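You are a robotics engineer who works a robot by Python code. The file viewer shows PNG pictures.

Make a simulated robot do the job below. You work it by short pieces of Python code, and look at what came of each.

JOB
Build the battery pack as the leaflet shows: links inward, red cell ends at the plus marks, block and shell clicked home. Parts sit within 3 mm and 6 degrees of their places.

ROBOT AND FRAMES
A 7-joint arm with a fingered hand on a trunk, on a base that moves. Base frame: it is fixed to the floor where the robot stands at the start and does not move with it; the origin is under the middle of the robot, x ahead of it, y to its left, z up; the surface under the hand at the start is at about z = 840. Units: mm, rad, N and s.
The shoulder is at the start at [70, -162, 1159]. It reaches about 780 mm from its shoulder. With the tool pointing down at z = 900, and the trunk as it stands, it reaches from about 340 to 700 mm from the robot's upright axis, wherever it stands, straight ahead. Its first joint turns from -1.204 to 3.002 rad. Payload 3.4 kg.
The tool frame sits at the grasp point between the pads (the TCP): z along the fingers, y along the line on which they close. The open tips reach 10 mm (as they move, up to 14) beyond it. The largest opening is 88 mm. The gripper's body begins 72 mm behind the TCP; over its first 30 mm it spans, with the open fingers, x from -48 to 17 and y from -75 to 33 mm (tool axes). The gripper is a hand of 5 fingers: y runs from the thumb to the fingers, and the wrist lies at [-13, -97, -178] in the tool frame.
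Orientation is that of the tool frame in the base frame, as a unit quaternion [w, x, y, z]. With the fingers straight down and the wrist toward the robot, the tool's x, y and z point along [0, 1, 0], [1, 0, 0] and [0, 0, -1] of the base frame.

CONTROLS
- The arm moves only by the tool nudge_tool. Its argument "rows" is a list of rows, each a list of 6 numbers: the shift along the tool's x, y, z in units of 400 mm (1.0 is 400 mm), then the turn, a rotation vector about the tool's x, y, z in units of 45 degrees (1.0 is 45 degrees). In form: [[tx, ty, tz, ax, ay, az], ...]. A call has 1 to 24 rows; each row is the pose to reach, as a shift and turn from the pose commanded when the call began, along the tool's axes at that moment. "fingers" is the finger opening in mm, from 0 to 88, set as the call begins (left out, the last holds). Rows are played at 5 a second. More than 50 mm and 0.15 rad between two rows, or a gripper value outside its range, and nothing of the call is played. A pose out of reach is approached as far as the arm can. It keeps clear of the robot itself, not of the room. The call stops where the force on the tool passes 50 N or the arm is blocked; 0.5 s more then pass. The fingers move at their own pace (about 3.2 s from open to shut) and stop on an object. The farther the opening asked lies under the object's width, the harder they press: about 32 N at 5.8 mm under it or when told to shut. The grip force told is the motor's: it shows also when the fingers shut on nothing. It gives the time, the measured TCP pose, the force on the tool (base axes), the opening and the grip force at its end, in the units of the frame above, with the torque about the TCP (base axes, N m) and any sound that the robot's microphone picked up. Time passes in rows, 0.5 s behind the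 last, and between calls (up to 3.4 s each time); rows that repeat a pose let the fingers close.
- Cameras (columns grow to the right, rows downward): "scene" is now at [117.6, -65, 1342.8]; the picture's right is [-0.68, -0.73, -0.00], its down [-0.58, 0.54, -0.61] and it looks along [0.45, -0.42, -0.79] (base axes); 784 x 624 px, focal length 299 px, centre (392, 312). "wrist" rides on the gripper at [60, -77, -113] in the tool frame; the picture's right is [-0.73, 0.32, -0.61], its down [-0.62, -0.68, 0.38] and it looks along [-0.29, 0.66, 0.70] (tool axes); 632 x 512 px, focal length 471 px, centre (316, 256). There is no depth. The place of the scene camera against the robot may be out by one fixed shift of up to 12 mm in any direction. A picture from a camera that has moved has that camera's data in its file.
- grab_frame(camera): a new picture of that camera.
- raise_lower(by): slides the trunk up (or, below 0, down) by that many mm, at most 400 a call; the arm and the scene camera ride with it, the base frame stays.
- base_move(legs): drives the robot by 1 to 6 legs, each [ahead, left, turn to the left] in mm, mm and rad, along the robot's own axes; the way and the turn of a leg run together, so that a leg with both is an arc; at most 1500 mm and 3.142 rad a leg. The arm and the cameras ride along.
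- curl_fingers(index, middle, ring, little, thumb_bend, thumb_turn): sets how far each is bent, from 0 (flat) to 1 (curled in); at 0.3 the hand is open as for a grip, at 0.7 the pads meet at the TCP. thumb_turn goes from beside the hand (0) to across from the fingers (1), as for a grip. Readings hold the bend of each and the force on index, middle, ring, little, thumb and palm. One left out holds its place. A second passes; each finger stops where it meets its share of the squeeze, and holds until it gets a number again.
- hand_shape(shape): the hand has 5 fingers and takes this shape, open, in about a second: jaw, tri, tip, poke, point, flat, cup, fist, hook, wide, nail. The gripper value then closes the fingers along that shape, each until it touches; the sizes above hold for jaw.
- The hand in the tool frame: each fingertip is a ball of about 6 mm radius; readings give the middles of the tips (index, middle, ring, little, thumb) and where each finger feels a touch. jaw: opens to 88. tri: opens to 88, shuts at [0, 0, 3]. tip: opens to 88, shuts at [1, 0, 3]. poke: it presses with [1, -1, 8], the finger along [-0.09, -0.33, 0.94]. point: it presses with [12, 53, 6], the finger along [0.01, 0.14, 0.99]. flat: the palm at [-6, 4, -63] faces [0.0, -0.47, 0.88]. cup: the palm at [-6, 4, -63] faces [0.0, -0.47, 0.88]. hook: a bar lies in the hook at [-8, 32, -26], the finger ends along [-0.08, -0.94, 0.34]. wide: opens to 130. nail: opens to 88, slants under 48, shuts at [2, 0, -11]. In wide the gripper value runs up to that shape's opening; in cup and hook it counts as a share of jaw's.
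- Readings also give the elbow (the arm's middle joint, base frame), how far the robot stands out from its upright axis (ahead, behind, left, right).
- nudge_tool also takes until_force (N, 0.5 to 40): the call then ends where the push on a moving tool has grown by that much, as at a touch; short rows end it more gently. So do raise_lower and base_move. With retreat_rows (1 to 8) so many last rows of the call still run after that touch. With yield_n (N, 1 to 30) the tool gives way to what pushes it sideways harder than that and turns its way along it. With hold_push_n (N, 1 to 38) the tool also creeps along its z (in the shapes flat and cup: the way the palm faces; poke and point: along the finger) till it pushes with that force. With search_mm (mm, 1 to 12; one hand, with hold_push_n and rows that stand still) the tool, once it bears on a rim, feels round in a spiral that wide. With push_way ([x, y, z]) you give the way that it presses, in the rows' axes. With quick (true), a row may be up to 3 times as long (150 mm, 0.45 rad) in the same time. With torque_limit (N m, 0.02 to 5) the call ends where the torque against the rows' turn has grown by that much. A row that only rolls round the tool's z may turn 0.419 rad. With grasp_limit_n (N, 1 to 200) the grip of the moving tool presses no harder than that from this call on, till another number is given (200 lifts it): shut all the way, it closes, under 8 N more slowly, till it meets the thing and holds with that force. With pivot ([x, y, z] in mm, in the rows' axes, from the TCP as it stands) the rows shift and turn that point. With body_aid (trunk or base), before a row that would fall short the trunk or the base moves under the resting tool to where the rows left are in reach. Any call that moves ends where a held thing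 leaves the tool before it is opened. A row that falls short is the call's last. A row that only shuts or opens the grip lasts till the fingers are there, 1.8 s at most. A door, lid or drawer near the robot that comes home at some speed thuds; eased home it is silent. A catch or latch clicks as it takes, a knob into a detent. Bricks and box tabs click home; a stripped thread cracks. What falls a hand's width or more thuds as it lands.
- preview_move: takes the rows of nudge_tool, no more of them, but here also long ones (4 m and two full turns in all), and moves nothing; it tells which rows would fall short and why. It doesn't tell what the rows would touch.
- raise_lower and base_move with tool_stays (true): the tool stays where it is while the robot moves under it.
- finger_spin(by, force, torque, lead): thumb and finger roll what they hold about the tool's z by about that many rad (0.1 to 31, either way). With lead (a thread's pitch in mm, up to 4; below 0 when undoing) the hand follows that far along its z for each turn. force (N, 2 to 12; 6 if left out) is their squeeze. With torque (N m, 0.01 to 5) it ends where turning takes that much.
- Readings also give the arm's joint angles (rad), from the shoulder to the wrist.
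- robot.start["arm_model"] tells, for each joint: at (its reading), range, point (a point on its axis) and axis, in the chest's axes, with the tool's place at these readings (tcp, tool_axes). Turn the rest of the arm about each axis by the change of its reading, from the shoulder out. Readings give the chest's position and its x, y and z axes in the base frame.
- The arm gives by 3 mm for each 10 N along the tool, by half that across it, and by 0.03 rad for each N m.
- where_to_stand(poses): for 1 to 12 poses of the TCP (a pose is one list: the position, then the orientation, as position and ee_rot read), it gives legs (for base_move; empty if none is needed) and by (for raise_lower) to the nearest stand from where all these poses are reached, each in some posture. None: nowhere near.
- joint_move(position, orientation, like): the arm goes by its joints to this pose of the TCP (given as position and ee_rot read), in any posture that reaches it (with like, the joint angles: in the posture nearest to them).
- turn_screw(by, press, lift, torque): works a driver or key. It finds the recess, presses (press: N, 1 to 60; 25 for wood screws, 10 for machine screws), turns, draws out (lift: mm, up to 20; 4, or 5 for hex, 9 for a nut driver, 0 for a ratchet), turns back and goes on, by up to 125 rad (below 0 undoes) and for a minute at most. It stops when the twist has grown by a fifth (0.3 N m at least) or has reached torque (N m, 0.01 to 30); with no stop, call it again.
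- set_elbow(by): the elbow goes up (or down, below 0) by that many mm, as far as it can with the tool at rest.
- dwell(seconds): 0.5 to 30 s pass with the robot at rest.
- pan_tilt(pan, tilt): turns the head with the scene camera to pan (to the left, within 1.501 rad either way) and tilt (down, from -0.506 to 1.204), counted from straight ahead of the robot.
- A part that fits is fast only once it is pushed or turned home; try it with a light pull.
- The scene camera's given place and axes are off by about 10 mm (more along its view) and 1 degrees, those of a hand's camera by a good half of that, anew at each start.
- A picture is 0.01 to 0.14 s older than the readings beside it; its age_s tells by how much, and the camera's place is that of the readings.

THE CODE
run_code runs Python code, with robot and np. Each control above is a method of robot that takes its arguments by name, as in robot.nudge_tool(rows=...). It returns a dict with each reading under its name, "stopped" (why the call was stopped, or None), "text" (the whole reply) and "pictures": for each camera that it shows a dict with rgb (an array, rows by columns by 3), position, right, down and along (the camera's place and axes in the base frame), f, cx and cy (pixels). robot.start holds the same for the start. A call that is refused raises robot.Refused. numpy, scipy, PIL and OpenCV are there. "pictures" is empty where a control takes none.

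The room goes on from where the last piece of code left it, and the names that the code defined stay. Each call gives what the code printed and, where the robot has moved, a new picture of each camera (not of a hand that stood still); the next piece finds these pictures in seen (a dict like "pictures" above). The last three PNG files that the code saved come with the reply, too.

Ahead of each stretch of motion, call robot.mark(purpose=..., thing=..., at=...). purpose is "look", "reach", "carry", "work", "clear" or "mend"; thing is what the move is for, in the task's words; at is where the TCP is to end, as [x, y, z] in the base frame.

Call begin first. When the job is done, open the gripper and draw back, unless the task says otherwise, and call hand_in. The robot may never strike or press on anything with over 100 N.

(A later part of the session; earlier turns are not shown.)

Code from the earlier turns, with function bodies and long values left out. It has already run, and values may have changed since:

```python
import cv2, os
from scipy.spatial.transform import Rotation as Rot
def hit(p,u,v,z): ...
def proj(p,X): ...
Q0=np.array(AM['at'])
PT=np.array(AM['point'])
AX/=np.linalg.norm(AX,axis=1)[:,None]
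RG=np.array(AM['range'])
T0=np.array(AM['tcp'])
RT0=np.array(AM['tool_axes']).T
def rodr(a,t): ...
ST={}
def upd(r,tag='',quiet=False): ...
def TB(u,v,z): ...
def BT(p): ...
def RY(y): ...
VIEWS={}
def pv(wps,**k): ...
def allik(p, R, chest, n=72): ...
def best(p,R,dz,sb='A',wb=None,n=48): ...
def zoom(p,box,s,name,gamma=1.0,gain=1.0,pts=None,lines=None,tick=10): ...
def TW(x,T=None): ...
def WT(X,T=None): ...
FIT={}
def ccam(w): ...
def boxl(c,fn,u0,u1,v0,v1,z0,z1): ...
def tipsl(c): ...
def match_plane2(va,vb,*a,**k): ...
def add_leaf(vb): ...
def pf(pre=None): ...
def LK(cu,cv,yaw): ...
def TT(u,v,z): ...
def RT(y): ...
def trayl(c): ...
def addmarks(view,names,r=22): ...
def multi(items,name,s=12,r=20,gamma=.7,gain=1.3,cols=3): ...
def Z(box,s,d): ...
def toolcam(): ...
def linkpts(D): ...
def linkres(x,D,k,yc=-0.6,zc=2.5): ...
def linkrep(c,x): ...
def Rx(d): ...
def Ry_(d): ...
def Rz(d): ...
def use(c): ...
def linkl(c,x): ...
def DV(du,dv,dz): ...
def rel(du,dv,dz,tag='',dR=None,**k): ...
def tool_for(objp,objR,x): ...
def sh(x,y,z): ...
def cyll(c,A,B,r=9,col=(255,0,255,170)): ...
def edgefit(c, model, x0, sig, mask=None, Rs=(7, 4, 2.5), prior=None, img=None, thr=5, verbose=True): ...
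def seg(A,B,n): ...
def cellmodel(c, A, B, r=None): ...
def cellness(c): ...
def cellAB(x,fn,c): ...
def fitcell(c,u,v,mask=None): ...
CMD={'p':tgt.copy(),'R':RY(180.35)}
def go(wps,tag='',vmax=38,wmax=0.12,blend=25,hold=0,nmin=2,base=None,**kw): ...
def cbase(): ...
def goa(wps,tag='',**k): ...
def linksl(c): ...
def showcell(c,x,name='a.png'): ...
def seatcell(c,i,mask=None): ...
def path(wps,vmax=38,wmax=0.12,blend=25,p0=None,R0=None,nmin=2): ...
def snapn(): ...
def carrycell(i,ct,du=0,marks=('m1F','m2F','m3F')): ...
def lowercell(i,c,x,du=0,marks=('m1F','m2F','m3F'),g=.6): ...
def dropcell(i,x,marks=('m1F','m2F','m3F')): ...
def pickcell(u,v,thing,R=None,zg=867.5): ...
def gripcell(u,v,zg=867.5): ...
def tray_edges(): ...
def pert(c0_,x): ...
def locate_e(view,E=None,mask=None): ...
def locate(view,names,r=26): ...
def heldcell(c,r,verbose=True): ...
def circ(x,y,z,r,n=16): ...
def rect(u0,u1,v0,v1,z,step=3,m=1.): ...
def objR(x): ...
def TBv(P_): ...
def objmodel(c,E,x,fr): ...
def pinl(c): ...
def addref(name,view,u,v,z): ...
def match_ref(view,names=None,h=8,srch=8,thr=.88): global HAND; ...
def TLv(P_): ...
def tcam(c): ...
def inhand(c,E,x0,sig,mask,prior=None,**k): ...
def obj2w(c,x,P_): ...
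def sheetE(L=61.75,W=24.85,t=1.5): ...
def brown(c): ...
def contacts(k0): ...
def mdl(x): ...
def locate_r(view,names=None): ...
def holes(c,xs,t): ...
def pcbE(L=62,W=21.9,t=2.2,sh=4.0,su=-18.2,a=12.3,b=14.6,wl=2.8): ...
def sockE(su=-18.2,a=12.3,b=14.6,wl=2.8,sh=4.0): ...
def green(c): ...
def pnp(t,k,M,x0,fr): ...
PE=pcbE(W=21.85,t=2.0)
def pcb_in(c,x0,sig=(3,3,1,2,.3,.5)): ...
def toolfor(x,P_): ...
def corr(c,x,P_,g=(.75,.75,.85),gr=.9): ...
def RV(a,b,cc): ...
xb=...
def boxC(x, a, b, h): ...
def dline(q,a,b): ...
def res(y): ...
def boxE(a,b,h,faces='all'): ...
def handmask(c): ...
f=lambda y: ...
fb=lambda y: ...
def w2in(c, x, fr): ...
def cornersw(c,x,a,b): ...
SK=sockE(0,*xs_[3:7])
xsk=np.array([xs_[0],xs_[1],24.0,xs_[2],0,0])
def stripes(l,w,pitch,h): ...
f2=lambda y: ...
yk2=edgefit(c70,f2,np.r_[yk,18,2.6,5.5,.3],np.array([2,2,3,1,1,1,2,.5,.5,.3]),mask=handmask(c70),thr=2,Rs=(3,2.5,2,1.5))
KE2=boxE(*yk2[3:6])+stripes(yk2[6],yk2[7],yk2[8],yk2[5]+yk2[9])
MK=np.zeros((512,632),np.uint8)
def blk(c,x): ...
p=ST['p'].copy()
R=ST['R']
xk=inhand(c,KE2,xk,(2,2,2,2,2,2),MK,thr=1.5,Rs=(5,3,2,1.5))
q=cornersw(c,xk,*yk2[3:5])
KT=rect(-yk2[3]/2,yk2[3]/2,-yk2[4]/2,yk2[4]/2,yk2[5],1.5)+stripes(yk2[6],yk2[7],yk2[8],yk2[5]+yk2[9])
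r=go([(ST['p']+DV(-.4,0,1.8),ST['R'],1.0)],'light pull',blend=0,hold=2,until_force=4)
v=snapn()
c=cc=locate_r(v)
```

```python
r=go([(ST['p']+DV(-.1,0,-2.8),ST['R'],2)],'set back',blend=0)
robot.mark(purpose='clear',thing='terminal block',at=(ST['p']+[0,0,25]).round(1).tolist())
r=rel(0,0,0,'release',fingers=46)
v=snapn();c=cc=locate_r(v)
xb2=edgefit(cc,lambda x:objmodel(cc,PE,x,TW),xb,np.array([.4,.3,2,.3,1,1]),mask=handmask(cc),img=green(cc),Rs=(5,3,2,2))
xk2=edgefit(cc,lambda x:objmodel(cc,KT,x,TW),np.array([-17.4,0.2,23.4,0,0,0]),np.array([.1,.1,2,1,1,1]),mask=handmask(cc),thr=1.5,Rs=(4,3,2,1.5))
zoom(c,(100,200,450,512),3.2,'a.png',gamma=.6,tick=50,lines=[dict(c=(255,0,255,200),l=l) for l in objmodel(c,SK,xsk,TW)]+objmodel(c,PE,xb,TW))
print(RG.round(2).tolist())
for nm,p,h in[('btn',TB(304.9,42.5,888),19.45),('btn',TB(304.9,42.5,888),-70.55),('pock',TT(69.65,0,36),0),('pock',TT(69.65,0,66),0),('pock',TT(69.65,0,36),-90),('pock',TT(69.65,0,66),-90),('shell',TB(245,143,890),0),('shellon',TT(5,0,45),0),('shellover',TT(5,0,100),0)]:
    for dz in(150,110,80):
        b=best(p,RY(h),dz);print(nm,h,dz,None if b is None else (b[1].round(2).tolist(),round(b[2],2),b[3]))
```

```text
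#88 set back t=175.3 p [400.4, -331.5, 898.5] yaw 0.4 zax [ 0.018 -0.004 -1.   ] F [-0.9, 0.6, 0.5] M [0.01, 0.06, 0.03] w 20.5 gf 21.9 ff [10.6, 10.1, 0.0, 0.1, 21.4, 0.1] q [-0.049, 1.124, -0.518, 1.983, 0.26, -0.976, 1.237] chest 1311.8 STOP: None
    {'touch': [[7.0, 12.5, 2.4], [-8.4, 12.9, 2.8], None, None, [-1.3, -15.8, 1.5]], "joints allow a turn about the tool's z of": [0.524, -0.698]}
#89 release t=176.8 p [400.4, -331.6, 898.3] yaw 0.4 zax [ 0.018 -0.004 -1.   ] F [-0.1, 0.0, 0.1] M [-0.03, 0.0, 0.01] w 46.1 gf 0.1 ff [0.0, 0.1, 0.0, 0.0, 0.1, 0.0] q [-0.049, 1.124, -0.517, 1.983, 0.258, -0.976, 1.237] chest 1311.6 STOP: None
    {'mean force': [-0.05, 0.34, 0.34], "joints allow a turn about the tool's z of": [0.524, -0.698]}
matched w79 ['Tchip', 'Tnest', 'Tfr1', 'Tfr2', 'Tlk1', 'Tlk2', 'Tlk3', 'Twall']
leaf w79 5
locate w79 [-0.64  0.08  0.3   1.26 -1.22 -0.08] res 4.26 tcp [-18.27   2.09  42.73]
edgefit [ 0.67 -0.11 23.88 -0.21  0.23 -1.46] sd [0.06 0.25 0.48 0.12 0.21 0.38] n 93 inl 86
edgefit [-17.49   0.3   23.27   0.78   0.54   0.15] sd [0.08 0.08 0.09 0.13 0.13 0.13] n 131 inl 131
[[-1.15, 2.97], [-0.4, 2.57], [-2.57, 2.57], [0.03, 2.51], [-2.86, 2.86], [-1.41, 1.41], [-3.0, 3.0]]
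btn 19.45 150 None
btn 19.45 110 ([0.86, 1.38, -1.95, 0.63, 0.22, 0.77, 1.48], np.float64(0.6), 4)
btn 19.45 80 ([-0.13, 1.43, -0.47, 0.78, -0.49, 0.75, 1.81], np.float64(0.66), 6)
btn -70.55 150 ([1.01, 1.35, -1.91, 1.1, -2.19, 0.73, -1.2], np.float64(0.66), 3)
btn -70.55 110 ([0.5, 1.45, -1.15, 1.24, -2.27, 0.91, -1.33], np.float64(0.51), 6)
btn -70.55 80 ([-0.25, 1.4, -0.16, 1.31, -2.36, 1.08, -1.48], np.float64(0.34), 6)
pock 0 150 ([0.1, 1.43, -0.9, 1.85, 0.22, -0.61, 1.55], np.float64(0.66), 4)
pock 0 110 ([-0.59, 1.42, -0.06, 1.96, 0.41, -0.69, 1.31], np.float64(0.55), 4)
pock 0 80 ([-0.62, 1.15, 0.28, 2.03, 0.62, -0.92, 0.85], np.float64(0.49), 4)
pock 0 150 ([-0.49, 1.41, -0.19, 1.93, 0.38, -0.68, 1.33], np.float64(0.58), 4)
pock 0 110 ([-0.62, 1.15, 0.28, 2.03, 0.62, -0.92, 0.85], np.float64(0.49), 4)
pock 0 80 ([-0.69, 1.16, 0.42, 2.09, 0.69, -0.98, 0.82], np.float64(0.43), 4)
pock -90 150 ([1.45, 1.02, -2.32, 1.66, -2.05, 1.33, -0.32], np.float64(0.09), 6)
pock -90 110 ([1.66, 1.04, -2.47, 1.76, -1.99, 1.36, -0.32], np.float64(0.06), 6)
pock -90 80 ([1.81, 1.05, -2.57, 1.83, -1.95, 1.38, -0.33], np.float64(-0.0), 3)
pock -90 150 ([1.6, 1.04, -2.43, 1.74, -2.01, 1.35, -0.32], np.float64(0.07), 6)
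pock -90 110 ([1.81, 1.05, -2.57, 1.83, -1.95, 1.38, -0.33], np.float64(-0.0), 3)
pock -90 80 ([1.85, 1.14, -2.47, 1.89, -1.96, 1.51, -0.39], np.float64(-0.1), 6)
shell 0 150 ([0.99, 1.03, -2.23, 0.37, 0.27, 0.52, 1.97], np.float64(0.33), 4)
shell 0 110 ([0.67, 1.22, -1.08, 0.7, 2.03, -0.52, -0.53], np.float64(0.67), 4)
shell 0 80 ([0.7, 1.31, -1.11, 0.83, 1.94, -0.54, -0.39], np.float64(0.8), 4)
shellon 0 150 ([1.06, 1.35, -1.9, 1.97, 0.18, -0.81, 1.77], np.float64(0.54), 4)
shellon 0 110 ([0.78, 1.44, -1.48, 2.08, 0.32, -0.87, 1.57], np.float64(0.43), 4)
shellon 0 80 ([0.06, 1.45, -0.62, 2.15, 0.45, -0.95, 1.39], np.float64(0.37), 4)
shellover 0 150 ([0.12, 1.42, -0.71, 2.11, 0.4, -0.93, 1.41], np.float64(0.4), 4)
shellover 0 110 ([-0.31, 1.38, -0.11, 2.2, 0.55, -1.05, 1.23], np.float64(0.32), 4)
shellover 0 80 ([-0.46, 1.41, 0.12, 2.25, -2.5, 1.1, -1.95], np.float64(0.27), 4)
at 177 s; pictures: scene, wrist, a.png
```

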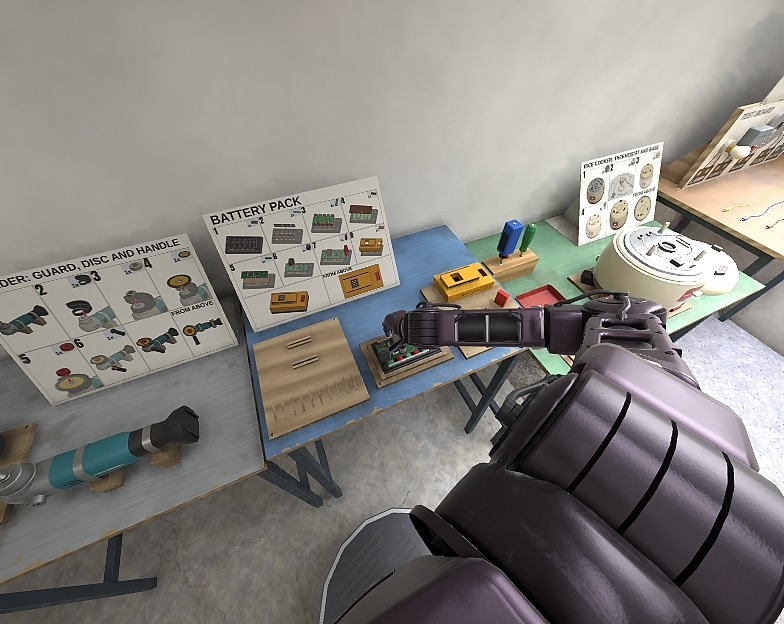

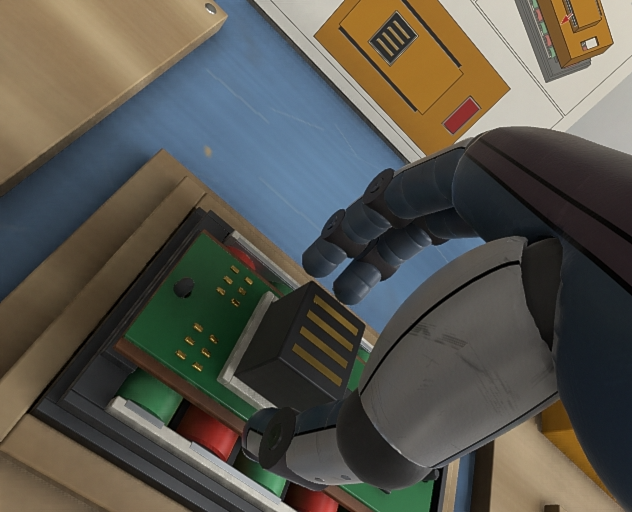

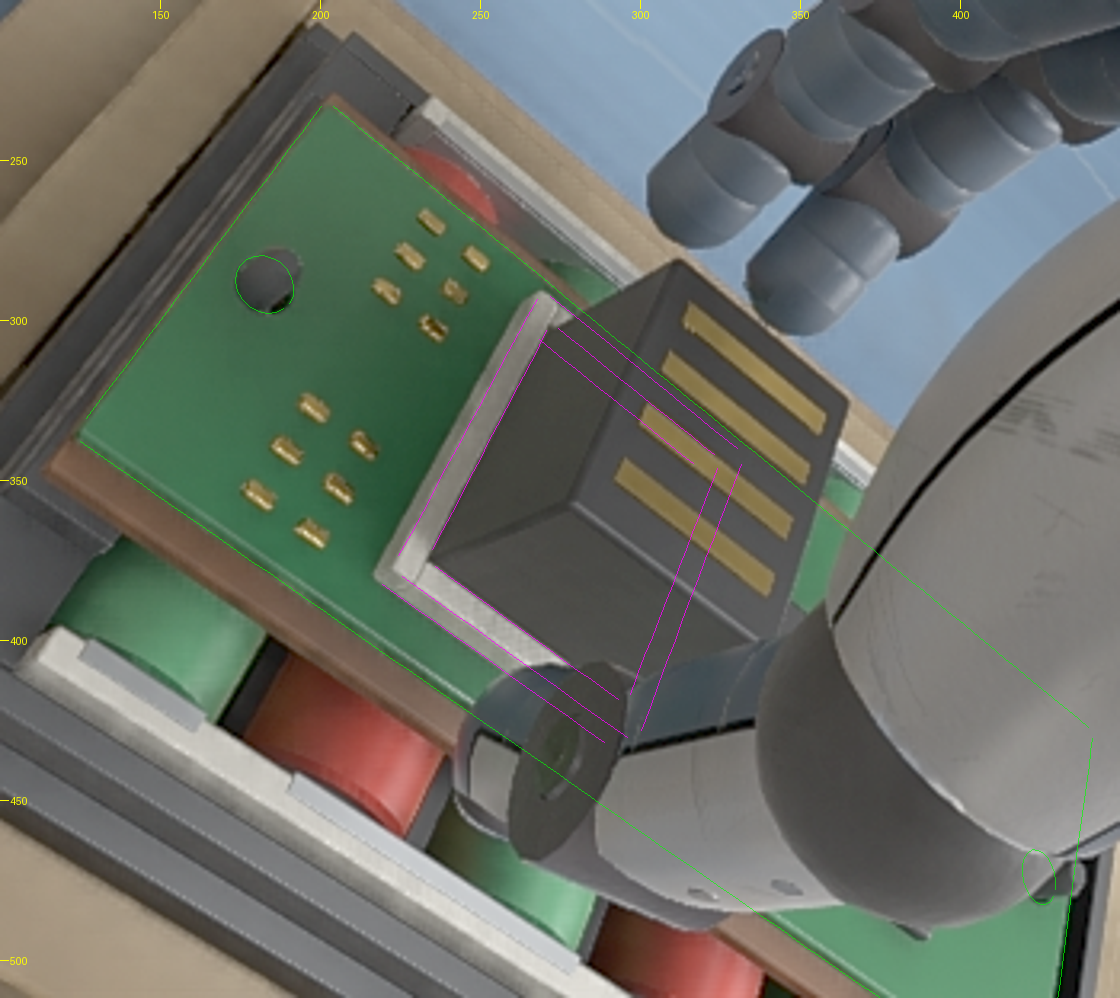

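```python
def near(p,R,dz,q0):
    cs=allik(p,R,np.array([0.5,-2.4,1160+dz]),72)
    if not cs: return None
    return min(cs,key=lambda x:np.linalg.norm(x[1]-q0))
q0=np.array(ST['r']['joint angles'])
for sh in(110,150,190):
  for nm,p,h in[('btn',TB(304.9,42.5,888),19.45),('pock',TT(69.65,0,36),0),('shell',TB(245,143,885),0),('shellon',TT(5,0,45),0),('shellover',TT(5,0,100),0)]:
    b=near(p-DV(sh,0,0),RY(h),150,q0);print(sh,nm,h,None if b is None else (b[1].round(2).tolist(),round(b[2],2),b[3]))
print(BT(np.zeros(3)),DV(150,0,0))
sc=VIEWS['s7']
for uv in[(530,352),(548,375),(700,345),(760,303),(500,437),(470,433)]: print(uv,BT(hit(sc,*uv,800)).round(0),BT(hit(sc,*uv,0)).round(0))
```

```text
110 btn 19.45 ([0.11, 1.44, -0.93, 1.22, -0.4, 0.26, 1.88], np.float64(1.12), 7)
110 pock 0 ([0.0, 1.05, -0.55, 1.98, 0.25, -1.05, 1.21], np.float64(0.36), 6)
110 shell 0 ([0.28, 1.05, -0.46, 1.09, 1.04, -0.6, 0.21], np.float64(0.82), 6)
110 shellon 0 ([0.13, 0.86, -0.6, 2.02, 0.18, -1.27, 1.15], np.float64(0.15), 6)
110 shellover 0 ([0.2, 0.93, -0.57, 2.16, 0.3, -1.41, 1.15], np.float64(0.0), 6)
150 btn 19.45 ([0.59, 1.47, -1.47, 1.38, -0.47, 0.1, 2.03], np.float64(0.97), 7)
150 pock 0 ([0.07, 0.92, -0.57, 1.99, 0.2, -1.18, 1.17], np.float64(0.24), 6)
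150 shell 0 ([0.32, 1.05, -0.57, 1.21, 0.87, -0.62, 0.47], np.float64(0.79), 6)
150 shellon 0 ([0.22, 0.76, -0.69, 2.0, 0.14, -1.36, 1.17], np.float64(0.06), 6)
150 shellover 0 ([0.31, 0.82, -0.68, 2.14, 0.25, -1.51, 1.18], np.float64(-0.1), 6)
190 btn 19.45 ([-0.04, 1.41, -0.7, 1.51, 1.23, -0.2, 0.22], np.float64(1.0), 4)
190 pock 0 ([0.18, 0.83, -0.68, 1.98, 0.15, -1.27, 1.19], np.float64(0.14), 6)
190 shell 0 ([0.33, 1.01, -0.58, 1.31, 0.72, -0.71, 0.61], np.float64(0.71), 6)
190 shellon 0 ([0.3, 0.65, -0.75, 1.95, 0.09, -1.43, 1.17], np.float64(-0.02), 6)
190 shellover 0 ([0.4, 0.7, -0.76, 2.1, 0.2, -1.59, 1.19], np.float64(-0.18), 6)
[-200.91760462 -472.14946379    0.        ] [ -49.1509586 -141.7186765    0.       ]
(530, 352) [ 317. -119.  800.] [887. 136.   0.]
(548, 375) [ 315. -191.  800.] [883. -18.   0.]
(700, 345) [ 751. -285.  800.] [1820. -222.    0.]
(760, 303) [1058. -260.  800.] [2480. -167.    0.]
(500, 437) [ 115. -266.  800.] [ 451. -180.    0.]
(470, 433) [  58. -232.  800.] [ 330. -107.    0.]
at 177 s; pictures: none, as the robot has not moved
```

```python
def fkJ(q):
    R=np.eye(3);t=np.zeros(3);ax=[];pt=[]
    for i in range(7):
        ax.append(R@AX[i]);pt.append(R@PT[i]+t)
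        Ri=rodr(AX[i],q[i]-Q0[i]);t=t+R@(PT[i]-Ri@PT[i]);R=R@Ri
    p=R@T0+t
    J=np.stack([np.r_[np.cross(a,p-o)/1000,a] for a,o in zip(ax,pt)],1)
    return p,R@RT0,J
def sim(q,poses,dz,lam=.01,show=True):
    q=np.array(q,float);ch=np.array([-1.5,-2.4,1161+dz])
    for k,(p,R) in enumerate(poses):
        qp=q.copy()
        for it in range(60):
            pp,RR,J=fkJ(q);e=np.r_[(p-ch-pp)/1000,Rot.from_matrix(R@RR.T).as_rotvec()]
            q+=.3*J.T@np.linalg.solve(J@J.T+lam**2*np.eye(6),e)
        if show: print(k,BT(p).round(0),q.round(2),'smin %.3f'%np.linalg.svd(J)[1][-1],'dq %.2f'%abs(q-qp).max())
    return q
p=ST['p'].copy();R=ST['R'];RN=RY(19.45)
wps=[(p+[0,0,28],R,14),(TB(304.9,42.5,972),RN,36)]
print(pv(wps,blend=12));q1=sim(q0,path(wps,blend=12),150)
print(pv([(p+[0,0,28],R,14),(TT(69.65,0,66),RY(-90),36)],blend=12))
```

```text
every row is in reach
0 [-22.  16. 904.] [-0.04  1.13 -0.51  1.99  0.28 -0.98  1.23] smin 0.133 dq 0.02
1 [-22.  16. 916.] [-0.04  1.16 -0.5   2.02  0.3  -1.    1.24] smin 0.129 dq 0.03
2 [-12.  17. 928.] [-0.06  1.22 -0.48  2.04  0.34 -0.98  1.25] smin 0.118 dq 0.06
3 [ 20.  19. 932.] [-0.15  1.35 -0.45  2.    0.38 -0.81  1.27] smin 0.090 dq 0.17
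4 [ 54.  22. 937.] [-0.25  1.49 -0.44  1.94  0.39 -0.62  1.33] smin 0.060 dq 0.19
5 [ 89.  25. 942.] [-0.31  1.61 -0.48  1.86  0.34 -0.42  1.46] smin 0.039 dq 0.20
6 [123.  28. 947.] [-0.28  1.69 -0.59  1.76  0.24 -0.24  1.58] smin 0.034 dq 0.18
7 [157.  31. 951.] [-0.2   1.72 -0.71  1.65  0.18 -0.07  1.62] smin 0.031 dq 0.16
8 [192.  33. 956.] [-0.16  1.72 -0.77  1.52  0.16  0.09  1.61] smin 0.032 dq 0.16
9 [226.  36. 961.] [-0.19  1.7  -0.76  1.36  0.13  0.26  1.61] smin 0.036 dq 0.17
10 [260.  39. 966.] [-0.24  1.66 -0.69  1.16  0.02  0.44  1.66] smin 0.034 dq 0.19
11 [289.  41. 970.] [-0.23  1.57 -0.57  0.96 -0.2   0.61  1.75] smin 0.028 dq 0.23
12 [305.  43. 972.] [-0.13  1.49 -0.54  0.82 -0.39  0.74  1.8 ] smin 0.029 dq 0.19
every row is in reach
at 177 s; pictures: scene, wrist
```

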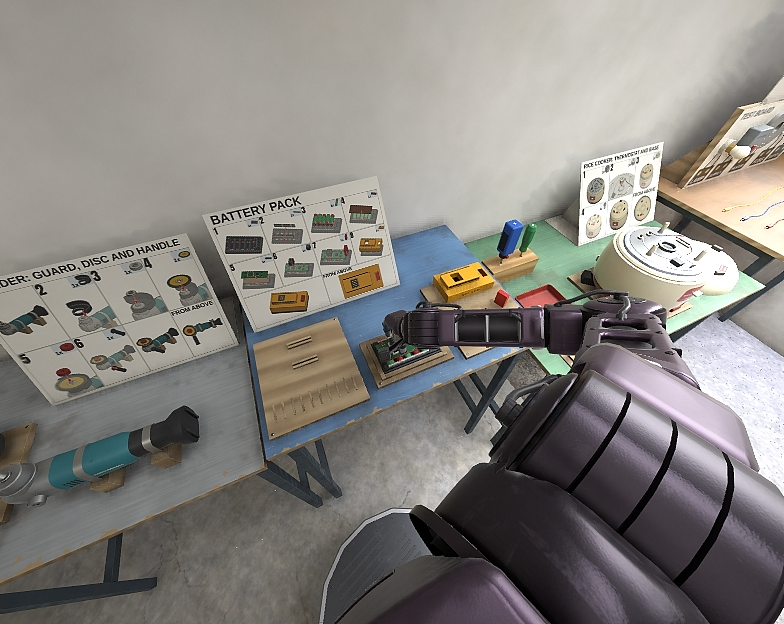

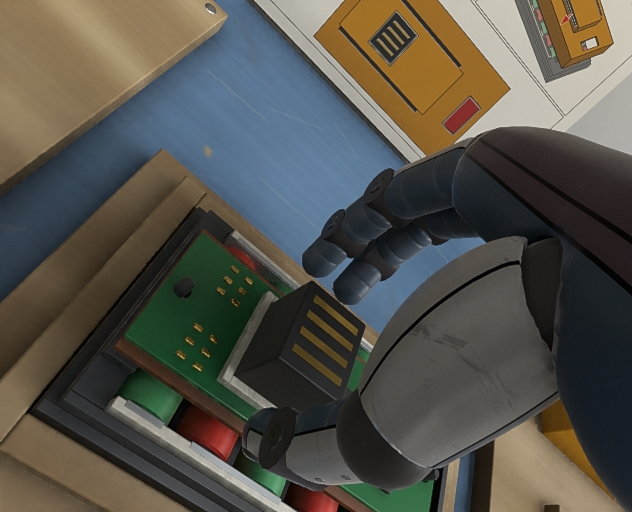

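```python
robot.mark(purpose='reach',thing='button',at=TB(304.9,42.5,889).round(1).tolist())
r=goa([(p+[0,0,28],R,14),(TB(304.9,42.5,972),RN,33)],'to button',blend=12)
print(BT(ST['p']))
r=upd(robot.raise_lower(by=-60),'trunk');CMD['p']=CMD['p']-[0,0,60]
v=snapn();c=ccam(VIEWS[v]);print(v,BT(c['tp']),BT(CMD['p']))
NE=boxE(12.64,29.95,43.76);xn=np.array([304.87,42.47,851.7,19.45,0,0])
zoom(c,(0,0,632,512),2,'a.png',gamma=.7,tick=50,lines=objmodel(c,NE,xn,TBv))
```

```text
#90 to button t=180.8 p [320.3, -648.2, 971.4] yaw 19.4 zax [-0.003  0.    -1.   ] F [0.3, 0.9, 1.0] M [-0.01, -0.02, 0.01] w 46.1 gf 0.0 ff [0.1, 0.1, 0.0, 0.0, 0.0, 0.1] q [-0.112, 1.518, -0.597, 0.85, -0.344, 0.707, 1.791] chest 1311.6 STOP: None
    {"joints allow a turn about the tool's z of": [1.396, -0.175]}
[303.18427289  46.15221197 971.4       ]
#91 trunk t=182.1 p [318.3, -648.5, 913.3] yaw 19.4 zax [-0.003  0.    -1.   ] F [0.0, -0.4, -0.4] M [0.01, 0.0, 0.01] w 46.1 gf 0.0 ff [0.1, 0.1, 0.0, 0.0, 0.1, 0.0] q [-0.136, 1.515, -0.567, 0.848, -0.351, 0.709, 1.792] chest 1253.0 STOP: None
w80 [304.43668933  43.93238452 912.38534751] [304.9  42.5 912. ]
at 182 s; pictures: scene, wrist, a.png
```

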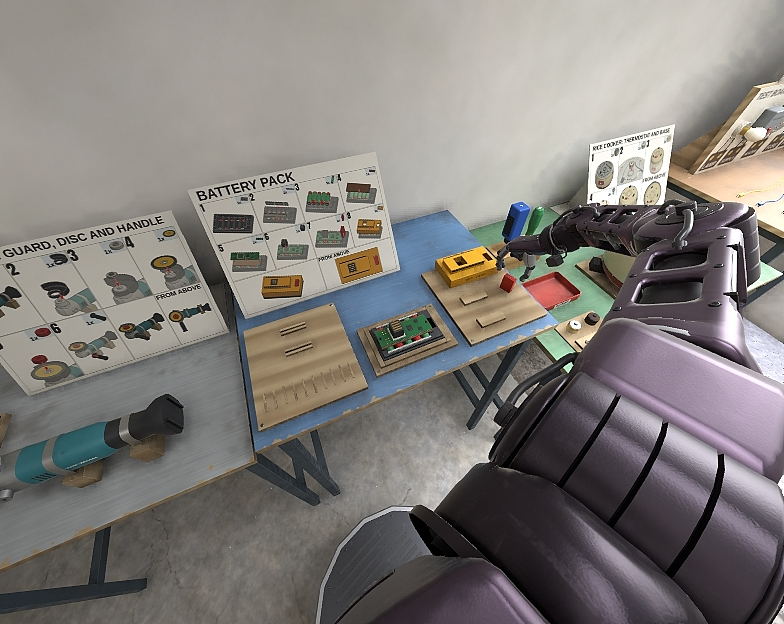

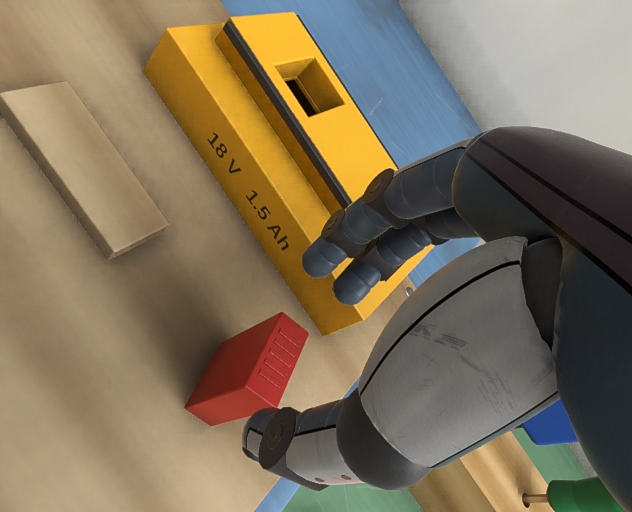

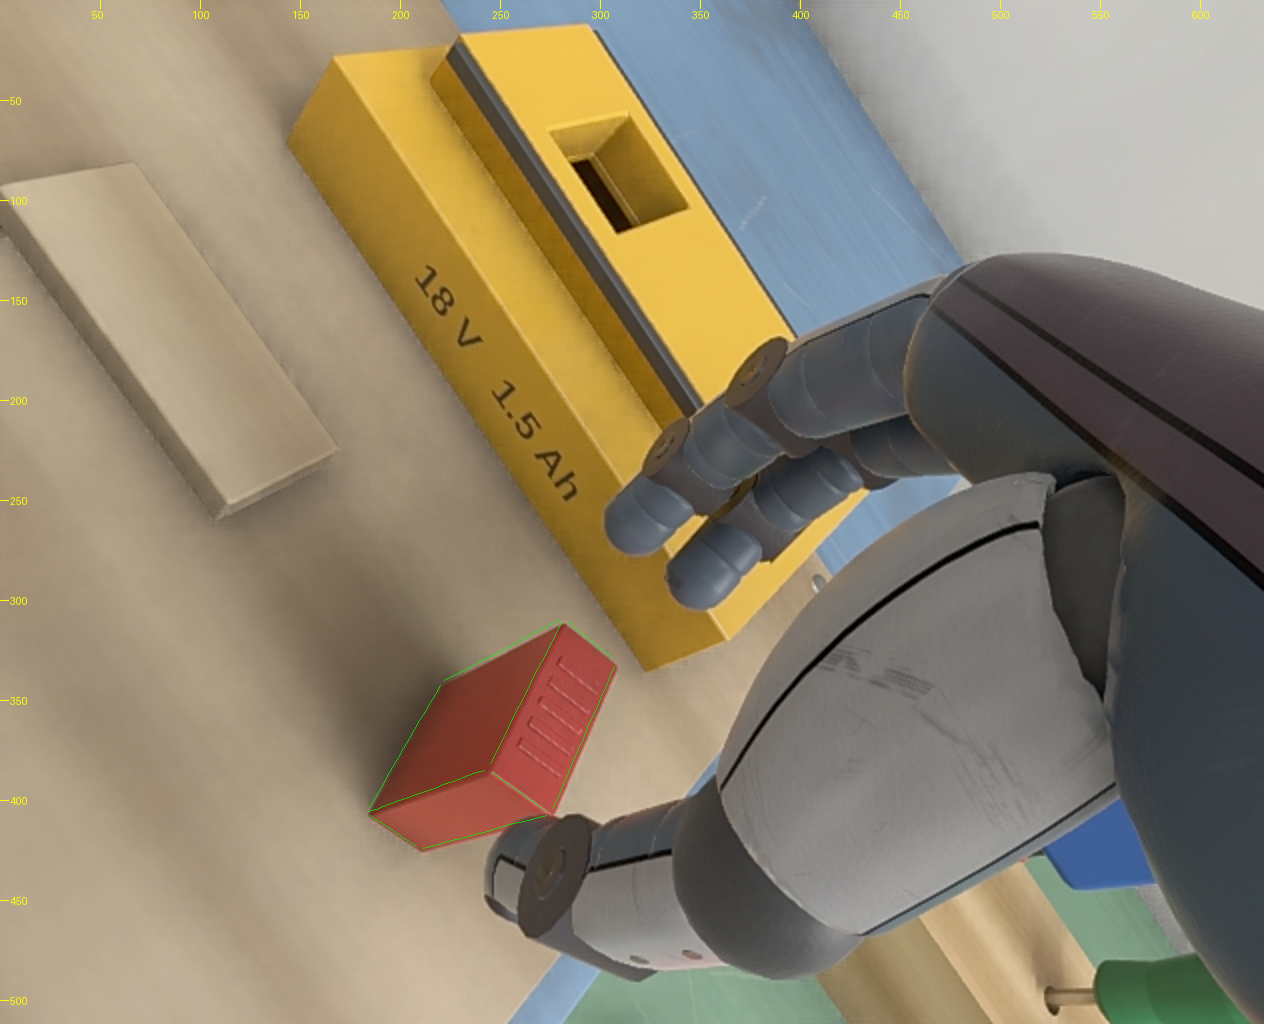

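```python
c80=c
xn=edgefit(c,lambda x:objmodel(c,NE,x,TBv),xn,np.array([2,2,.2,3,.1,.1]),mask=handmask(c),thr=2,Rs=(3,2,2))
tgt=TB(xn[0],xn[1],889.5)+RN@np.array([.3,.5,0])
d=tgt-c['tp'];d[:2]*=.7;print(d)
p=ST['p'].copy()
r=go([(p+[d[0],d[1],-8],RN,7),(p+d,RN,7)],'down',blend=4)
v=snapn();c=ccam(VIEWS[v]);print(v,BT(c['tp']))
x0=w2in(c,xn,TBv);print(x0.round(2))
xi=inhand(c,NE,x0,(1.5,1.5,.7,1,.3,.3),handmask(c),thr=2)
zoom(c,(150,150,450,450),3.5,'a.png',gamma=.6,tick=50,lines=objmodel(tcam(c),NE,xi,TLv));print(r['fingertips'])
```

```text
edgefit [305.57  42.33 851.52  19.71   0.18   0.07] sd [0.05 0.09 0.14 0.13 0.07 0.08] n 104 inl 103
[ -0.97440307  -0.16327904 -22.88534751]
#92 down t=183.6 p [317.5, -648.1, 888.3] yaw 19.4 zax [-0.003  0.    -1.   ] F [-0.2, 0.0, -0.3] M [-0.01, 0.01, 0.02] w 46.1 gf 0.1 ff [0.1, 0.1, 0.0, 0.1, 0.0, 0.0] q [-0.04, 1.424, -0.571, 0.764, -0.469, 0.74, 1.798] chest 1253.0 STOP: None
    {"joints allow a turn about the tool's z of": [1.222, -0.175]}
w81 [304.57089323  43.5992502  889.13741569]
[  0.51  -1.41 -37.62   0.31   0.2    0.26]
edgefit [  0.35   0.16 -38.33   0.46   0.27   0.17] sd [0.11 0.15 0.29 0.17 0.13 0.11] n 97 inl 92
[[8.0, 29.3, 3.9], [-7.8, 29.7, 3.8], [-20.7, -6.0, -46.5], [-30.5, -6.5, -53.1], [-0.2, -30.0, 1.8]]
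at 184 s; pictures: scene, wrist, a.png
```

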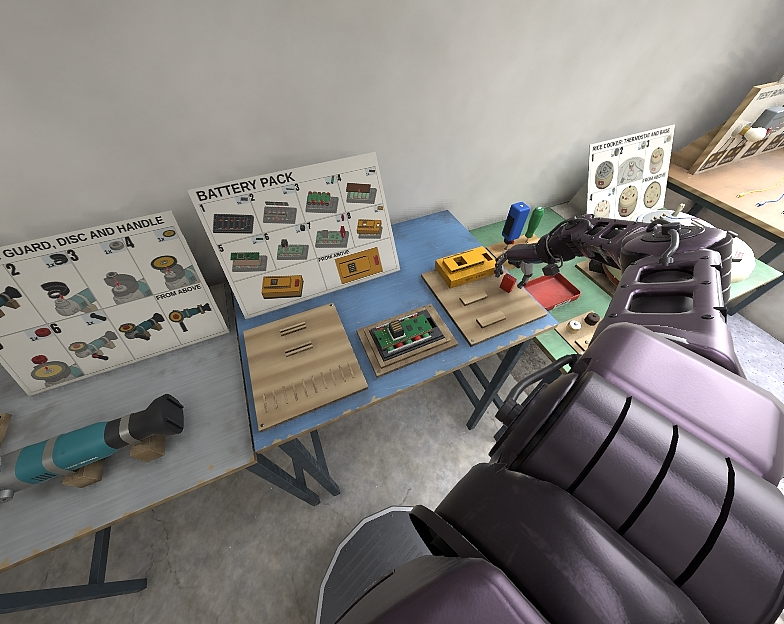

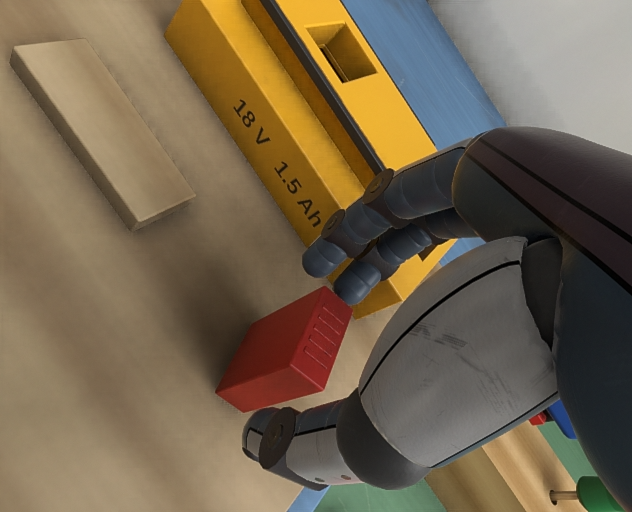

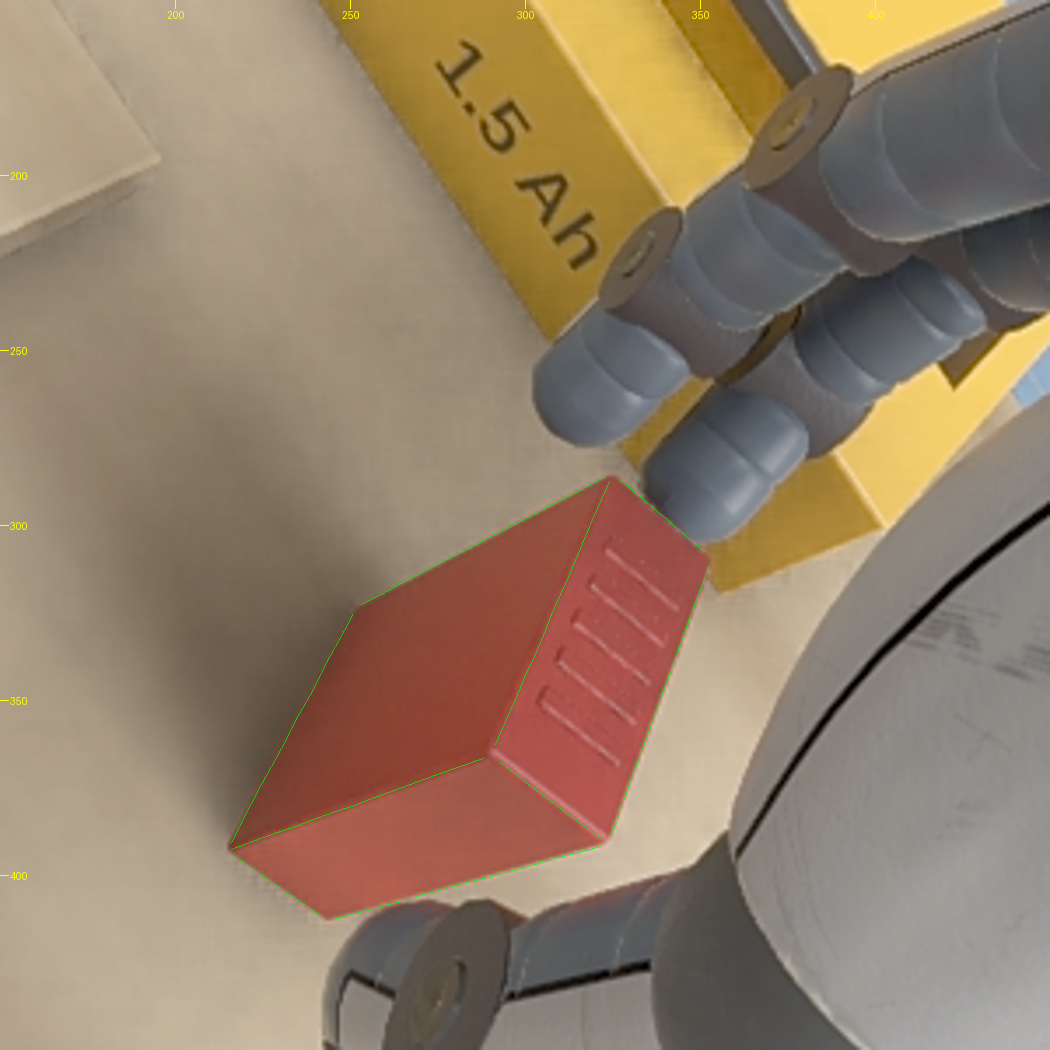

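```python
c81=c
r=rel(0,0,0,'grip',fingers=0,grasp_limit_n=8)
v=snapn();c=ccam(VIEWS[v]);print(v,BT(c['tp']),r['fingertips'])
def red(c):
    a=c['rgb'].astype(np.float32)+6;return np.dstack([255*(a[...,0]/255)**.7,120*(a[...,0]-a[...,1])/(a[...,0]+a[...,1])])
MN=np.zeros((512,632),np.uint8);cv2.fillPoly(MN,[np.array([(252,398),(264,380),(300,374),(315,380),(356,377),(362,360),(420,360),(420,470),(252,445)])],1)
def btn(c,x,sig=(2,2,1,3,3,3),Rs=(7,4,2.5,2),E=None): return inhand(c,E or NE,x,sig,MN,thr=2,Rs=Rs,img=red(c))
xi=btn(c,xi)
zoom(c,(150,150,450,450),3.5,'a.png',gamma=.6,tick=50,lines=objmodel(tcam(c),NE,xi,TLv))
cc=FIT['w4'];q=proj(cc,TT(69.6,0,14)).astype(int);print(q)
zoom(cc,(q[0]-70,q[1]-60,q[0]+70,q[1]+60),8,'b.png',gamma=.5,tick=10,lines=boxl(cc,TT,62.3,77,-15.5,15.5,13.9,13.9))
```

```text
#93 grip t=185.4 p [317.8, -647.9, 888.5] yaw 19.4 zax [-0.003  0.    -1.   ] F [-0.1, 0.1, 0.0] M [0.0, -0.04, 0.04] w 23.8 gf 8.3 ff [3.7, 4.0, 0.1, 0.0, 7.6, 0.0] q [-0.04, 1.424, -0.571, 0.764, -0.468, 0.74, 1.798] chest 1253.0 STOP: None
    {'mean force': [-0.11, -0.06, 0.0], 'touch': [[7.3, 13.0, 3.8], [-6.7, 11.9, 3.0], None, None, [-0.4, -16.7, 2.8]], "joints allow a turn about the tool's z of": [1.222, -0.175]}
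w82 [304.28766247  43.78443495 889.29766627] [[8.1, 15.9, 3.1], [-8.1, 15.8, 3.6], [-21.0, -6.1, -50.1], [-30.0, -6.6, -54.7], [0.0, -21.6, 2.3]]
edgefit [  0.16  -1.9  -38.25  -0.33   0.4   -0.65] sd [0.08 0.09 0.18 0.14 0.1  0.13] n 101 inl 95
[257 359]
at 185 s; pictures: scene, wrist, a.png, b.png
```

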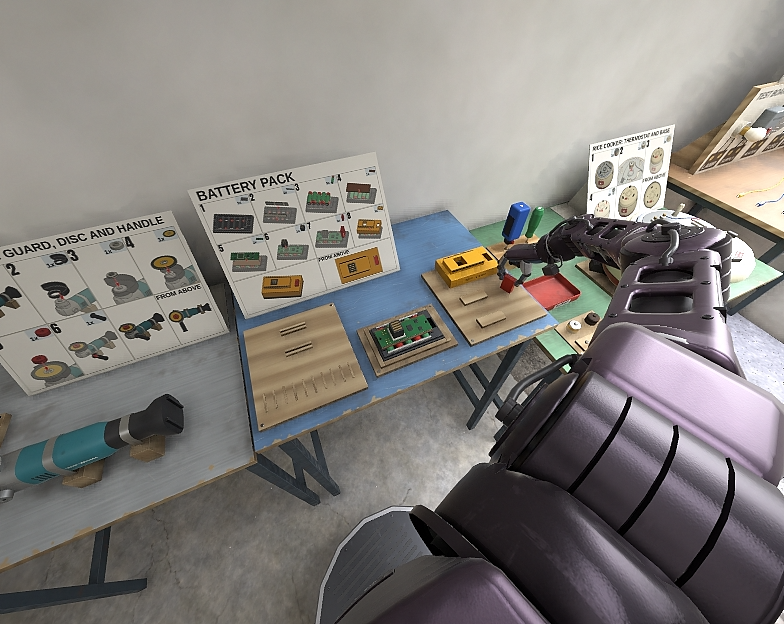

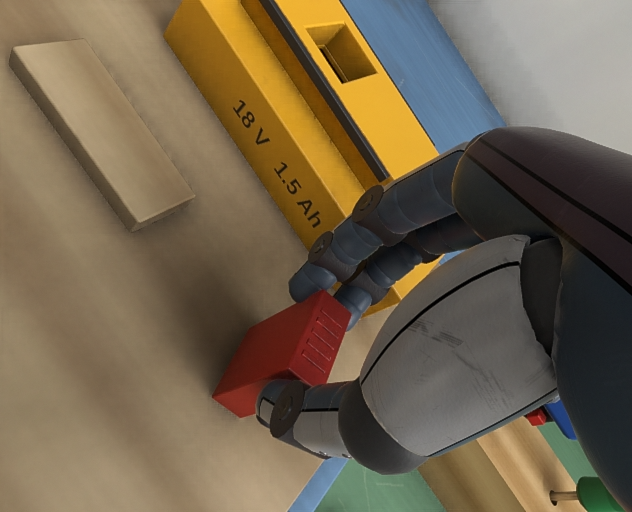

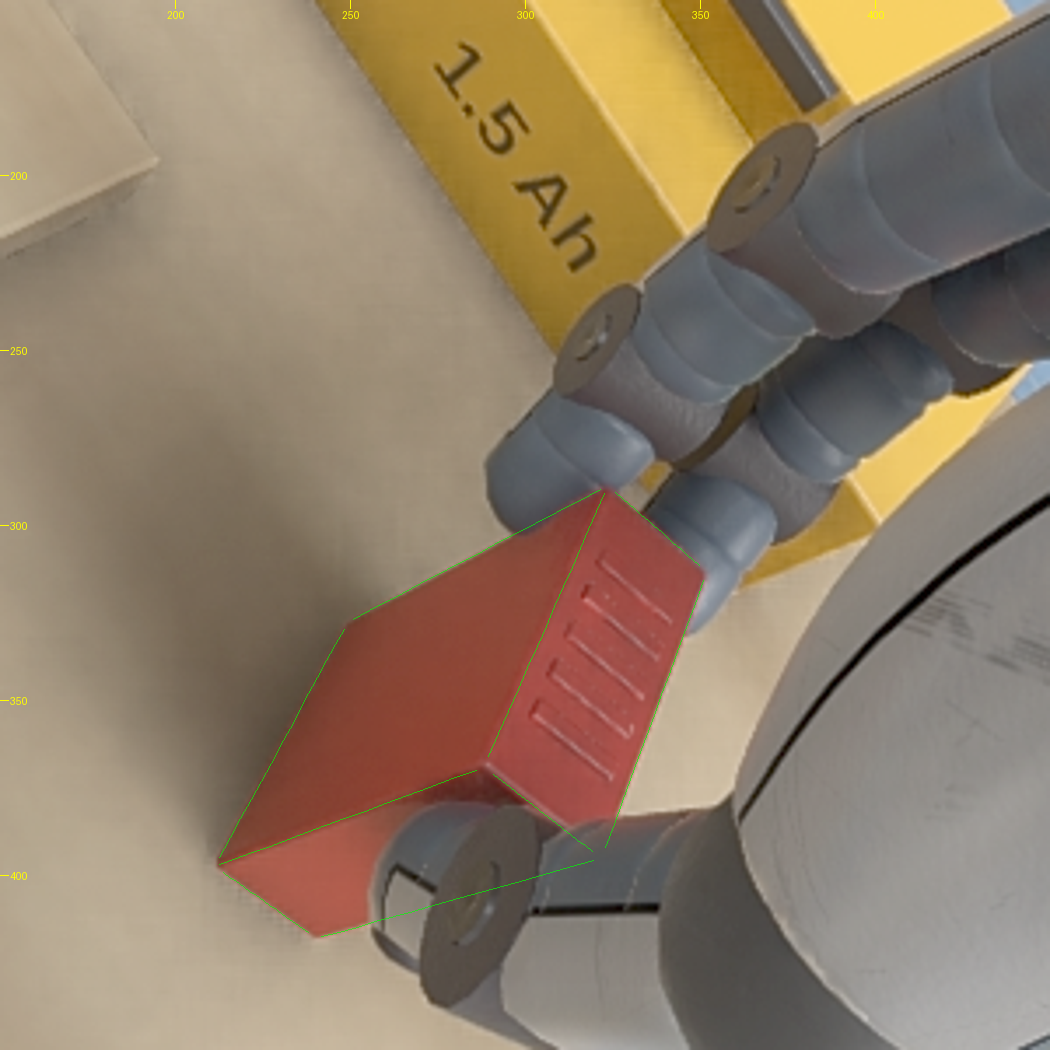

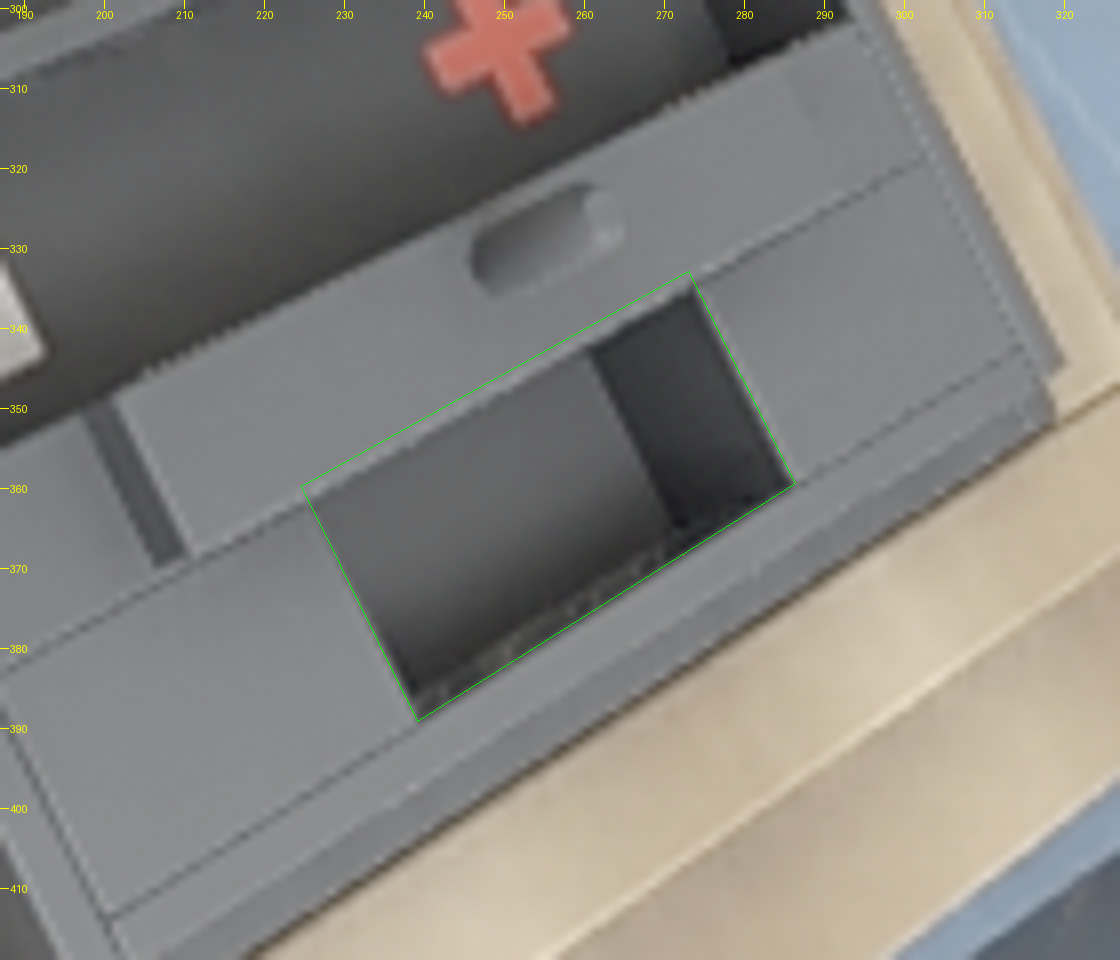

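```python
print([WT(hit(cc,*uv,TT(0,0,13.9)[2])).round(2) for uv in[(190,383),(209,369.5),(225.3,361),(302,319),(239,389),(286,359.7),(273.5,335)]])
tgt,R1=toolfor(xi,(70.6,1.0,27));print(WT(tgt))
p=ST['p'].copy();R=ST['R']
robot.mark(purpose='carry',thing='button',at=(tgt-[0,0,27]).round(1).tolist())
wps=[(p+[0,0,18],R,12),(p+DV(-28,-3,48),Rz(-2)@R,22),(tgt+DV(12,0,14),R1,28),(tgt,R1,9)]
sim(ST['r']['joint angles'],path(wps,blend=14),92)
r=goa(wps,'carry button',blend=14)
v=snapn();c=ccam(VIEWS[v]);xi=btn(c,xi)
q=cornersw(c,xi,12.64,29.95);print(q.round(2),q.mean(0).round(2))
zoom(c,(0,0,632,512),2,'a.png',gamma=.6,tick=50,lines=objmodel(tcam(c),NE,xi,TLv)+[dict(c=(255,0,255,200),l=l) for l in objmodel(c,PE,xb2,TW)+boxl(c,TT,63.2,77,-15.5,15.5,13.9,13.9)+[proj(c,e) for e in tray_edges()]])
```

```text
[array([ 63.77, -35.13,  13.9 ]), array([ 62.68, -24.55,  13.9 ]), array([ 62.9, -15.5,  13.9]), array([63.23, 36.62, 13.9 ]), array([ 76.89, -15.56,  13.9 ]), array([76.98, 15.17, 13.9 ]), array([63.27, 15.15, 13.9 ])]
[70.16540469  2.46899276 65.26721005]
0 [304.  44. 894.] [-0.    1.41 -0.58  0.74 -0.5   0.76  1.81] smin 0.034 dq 0.04
1 [302.  44. 905.] [-0.07  1.46 -0.57  0.8  -0.44  0.73  1.81] smin 0.033 dq 0.07
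2 [292.  42. 919.] [-0.21  1.58 -0.6   0.95 -0.21  0.63  1.76] smin 0.029 dq 0.23
3 [275.  40. 934.] [-0.2   1.71 -0.74  1.12  0.04  0.52  1.67] smin 0.041 dq 0.25
4 [251.  37. 936.] [-0.14  1.78 -0.84  1.3   0.15  0.38  1.63] smin 0.053 dq 0.18
5 [223.  34. 936.] [-0.09  1.82 -0.88  1.46  0.2   0.23  1.63] smin 0.056 dq 0.16
6 [196.  31. 936.] [-0.06  1.84 -0.89  1.61  0.23  0.08  1.64] smin 0.057 dq 0.15
7 [168.  27. 936.] [-0.05  1.85 -0.87  1.73  0.25 -0.07  1.66] smin 0.058 dq 0.14
8 [141.  24. 936.] [-0.06  1.85 -0.82  1.85  0.27 -0.21  1.68] smin 0.061 dq 0.15
9 [113.  20. 936.] [-0.09  1.84 -0.76  1.95  0.31 -0.36  1.68] smin 0.066 dq 0.15
10 [ 88.  17. 936.] [-0.11  1.8  -0.68  2.03  0.35 -0.51  1.67] smin 0.069 dq 0.15
11 [ 75.  16. 931.] [-0.12  1.76 -0.64  2.05  0.37 -0.58  1.64] smin 0.068 dq 0.07
12 [ 70.  16. 925.] [-0.14  1.72 -0.61  2.05  0.37 -0.61  1.61] smin 0.067 dq 0.04
13 [ 67.  16. 922.] [-0.14  1.7  -0.6   2.05  0.37 -0.62  1.59] smin 0.067 dq 0.02
#94 carry button t=189.1 p [369.5, -416.2, 922.9] yaw 1.3 zax [ 0.01  -0.003 -1.   ] F [0.1, 0.5, 0.3] M [-0.01, 0.0, 0.02] w 24.1 gf 7.1 ff [3.9, 4.5, 0.0, 0.1, 8.0, 0.0] q [0.072, 1.693, -0.789, 2.068, 0.396, -0.628, 1.543] chest 1252.2 STOP: None
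    {'touch': [[7.2, 12.6, 3.4], [-7.5, 12.1, 3.6], None, None, [0.0, -18.2, 1.8]], "joints allow a turn about the tool's z of": [0.698, -1.92]}
edgefit [ -0.56  -2.27 -37.85  -0.55   1.38   0.13] sd [0.08 0.1  0.2  0.14 0.1  0.16] n 98 inl 95
[[ 63.86 -15.46  28.59]
 [ 76.49 -15.39  28.29]
 [ 76.33  14.56  28.65]
 [ 63.7   14.49  28.95]] [70.09 -0.45 28.62]
at 189 s; pictures: scene, wrist, a.png
```

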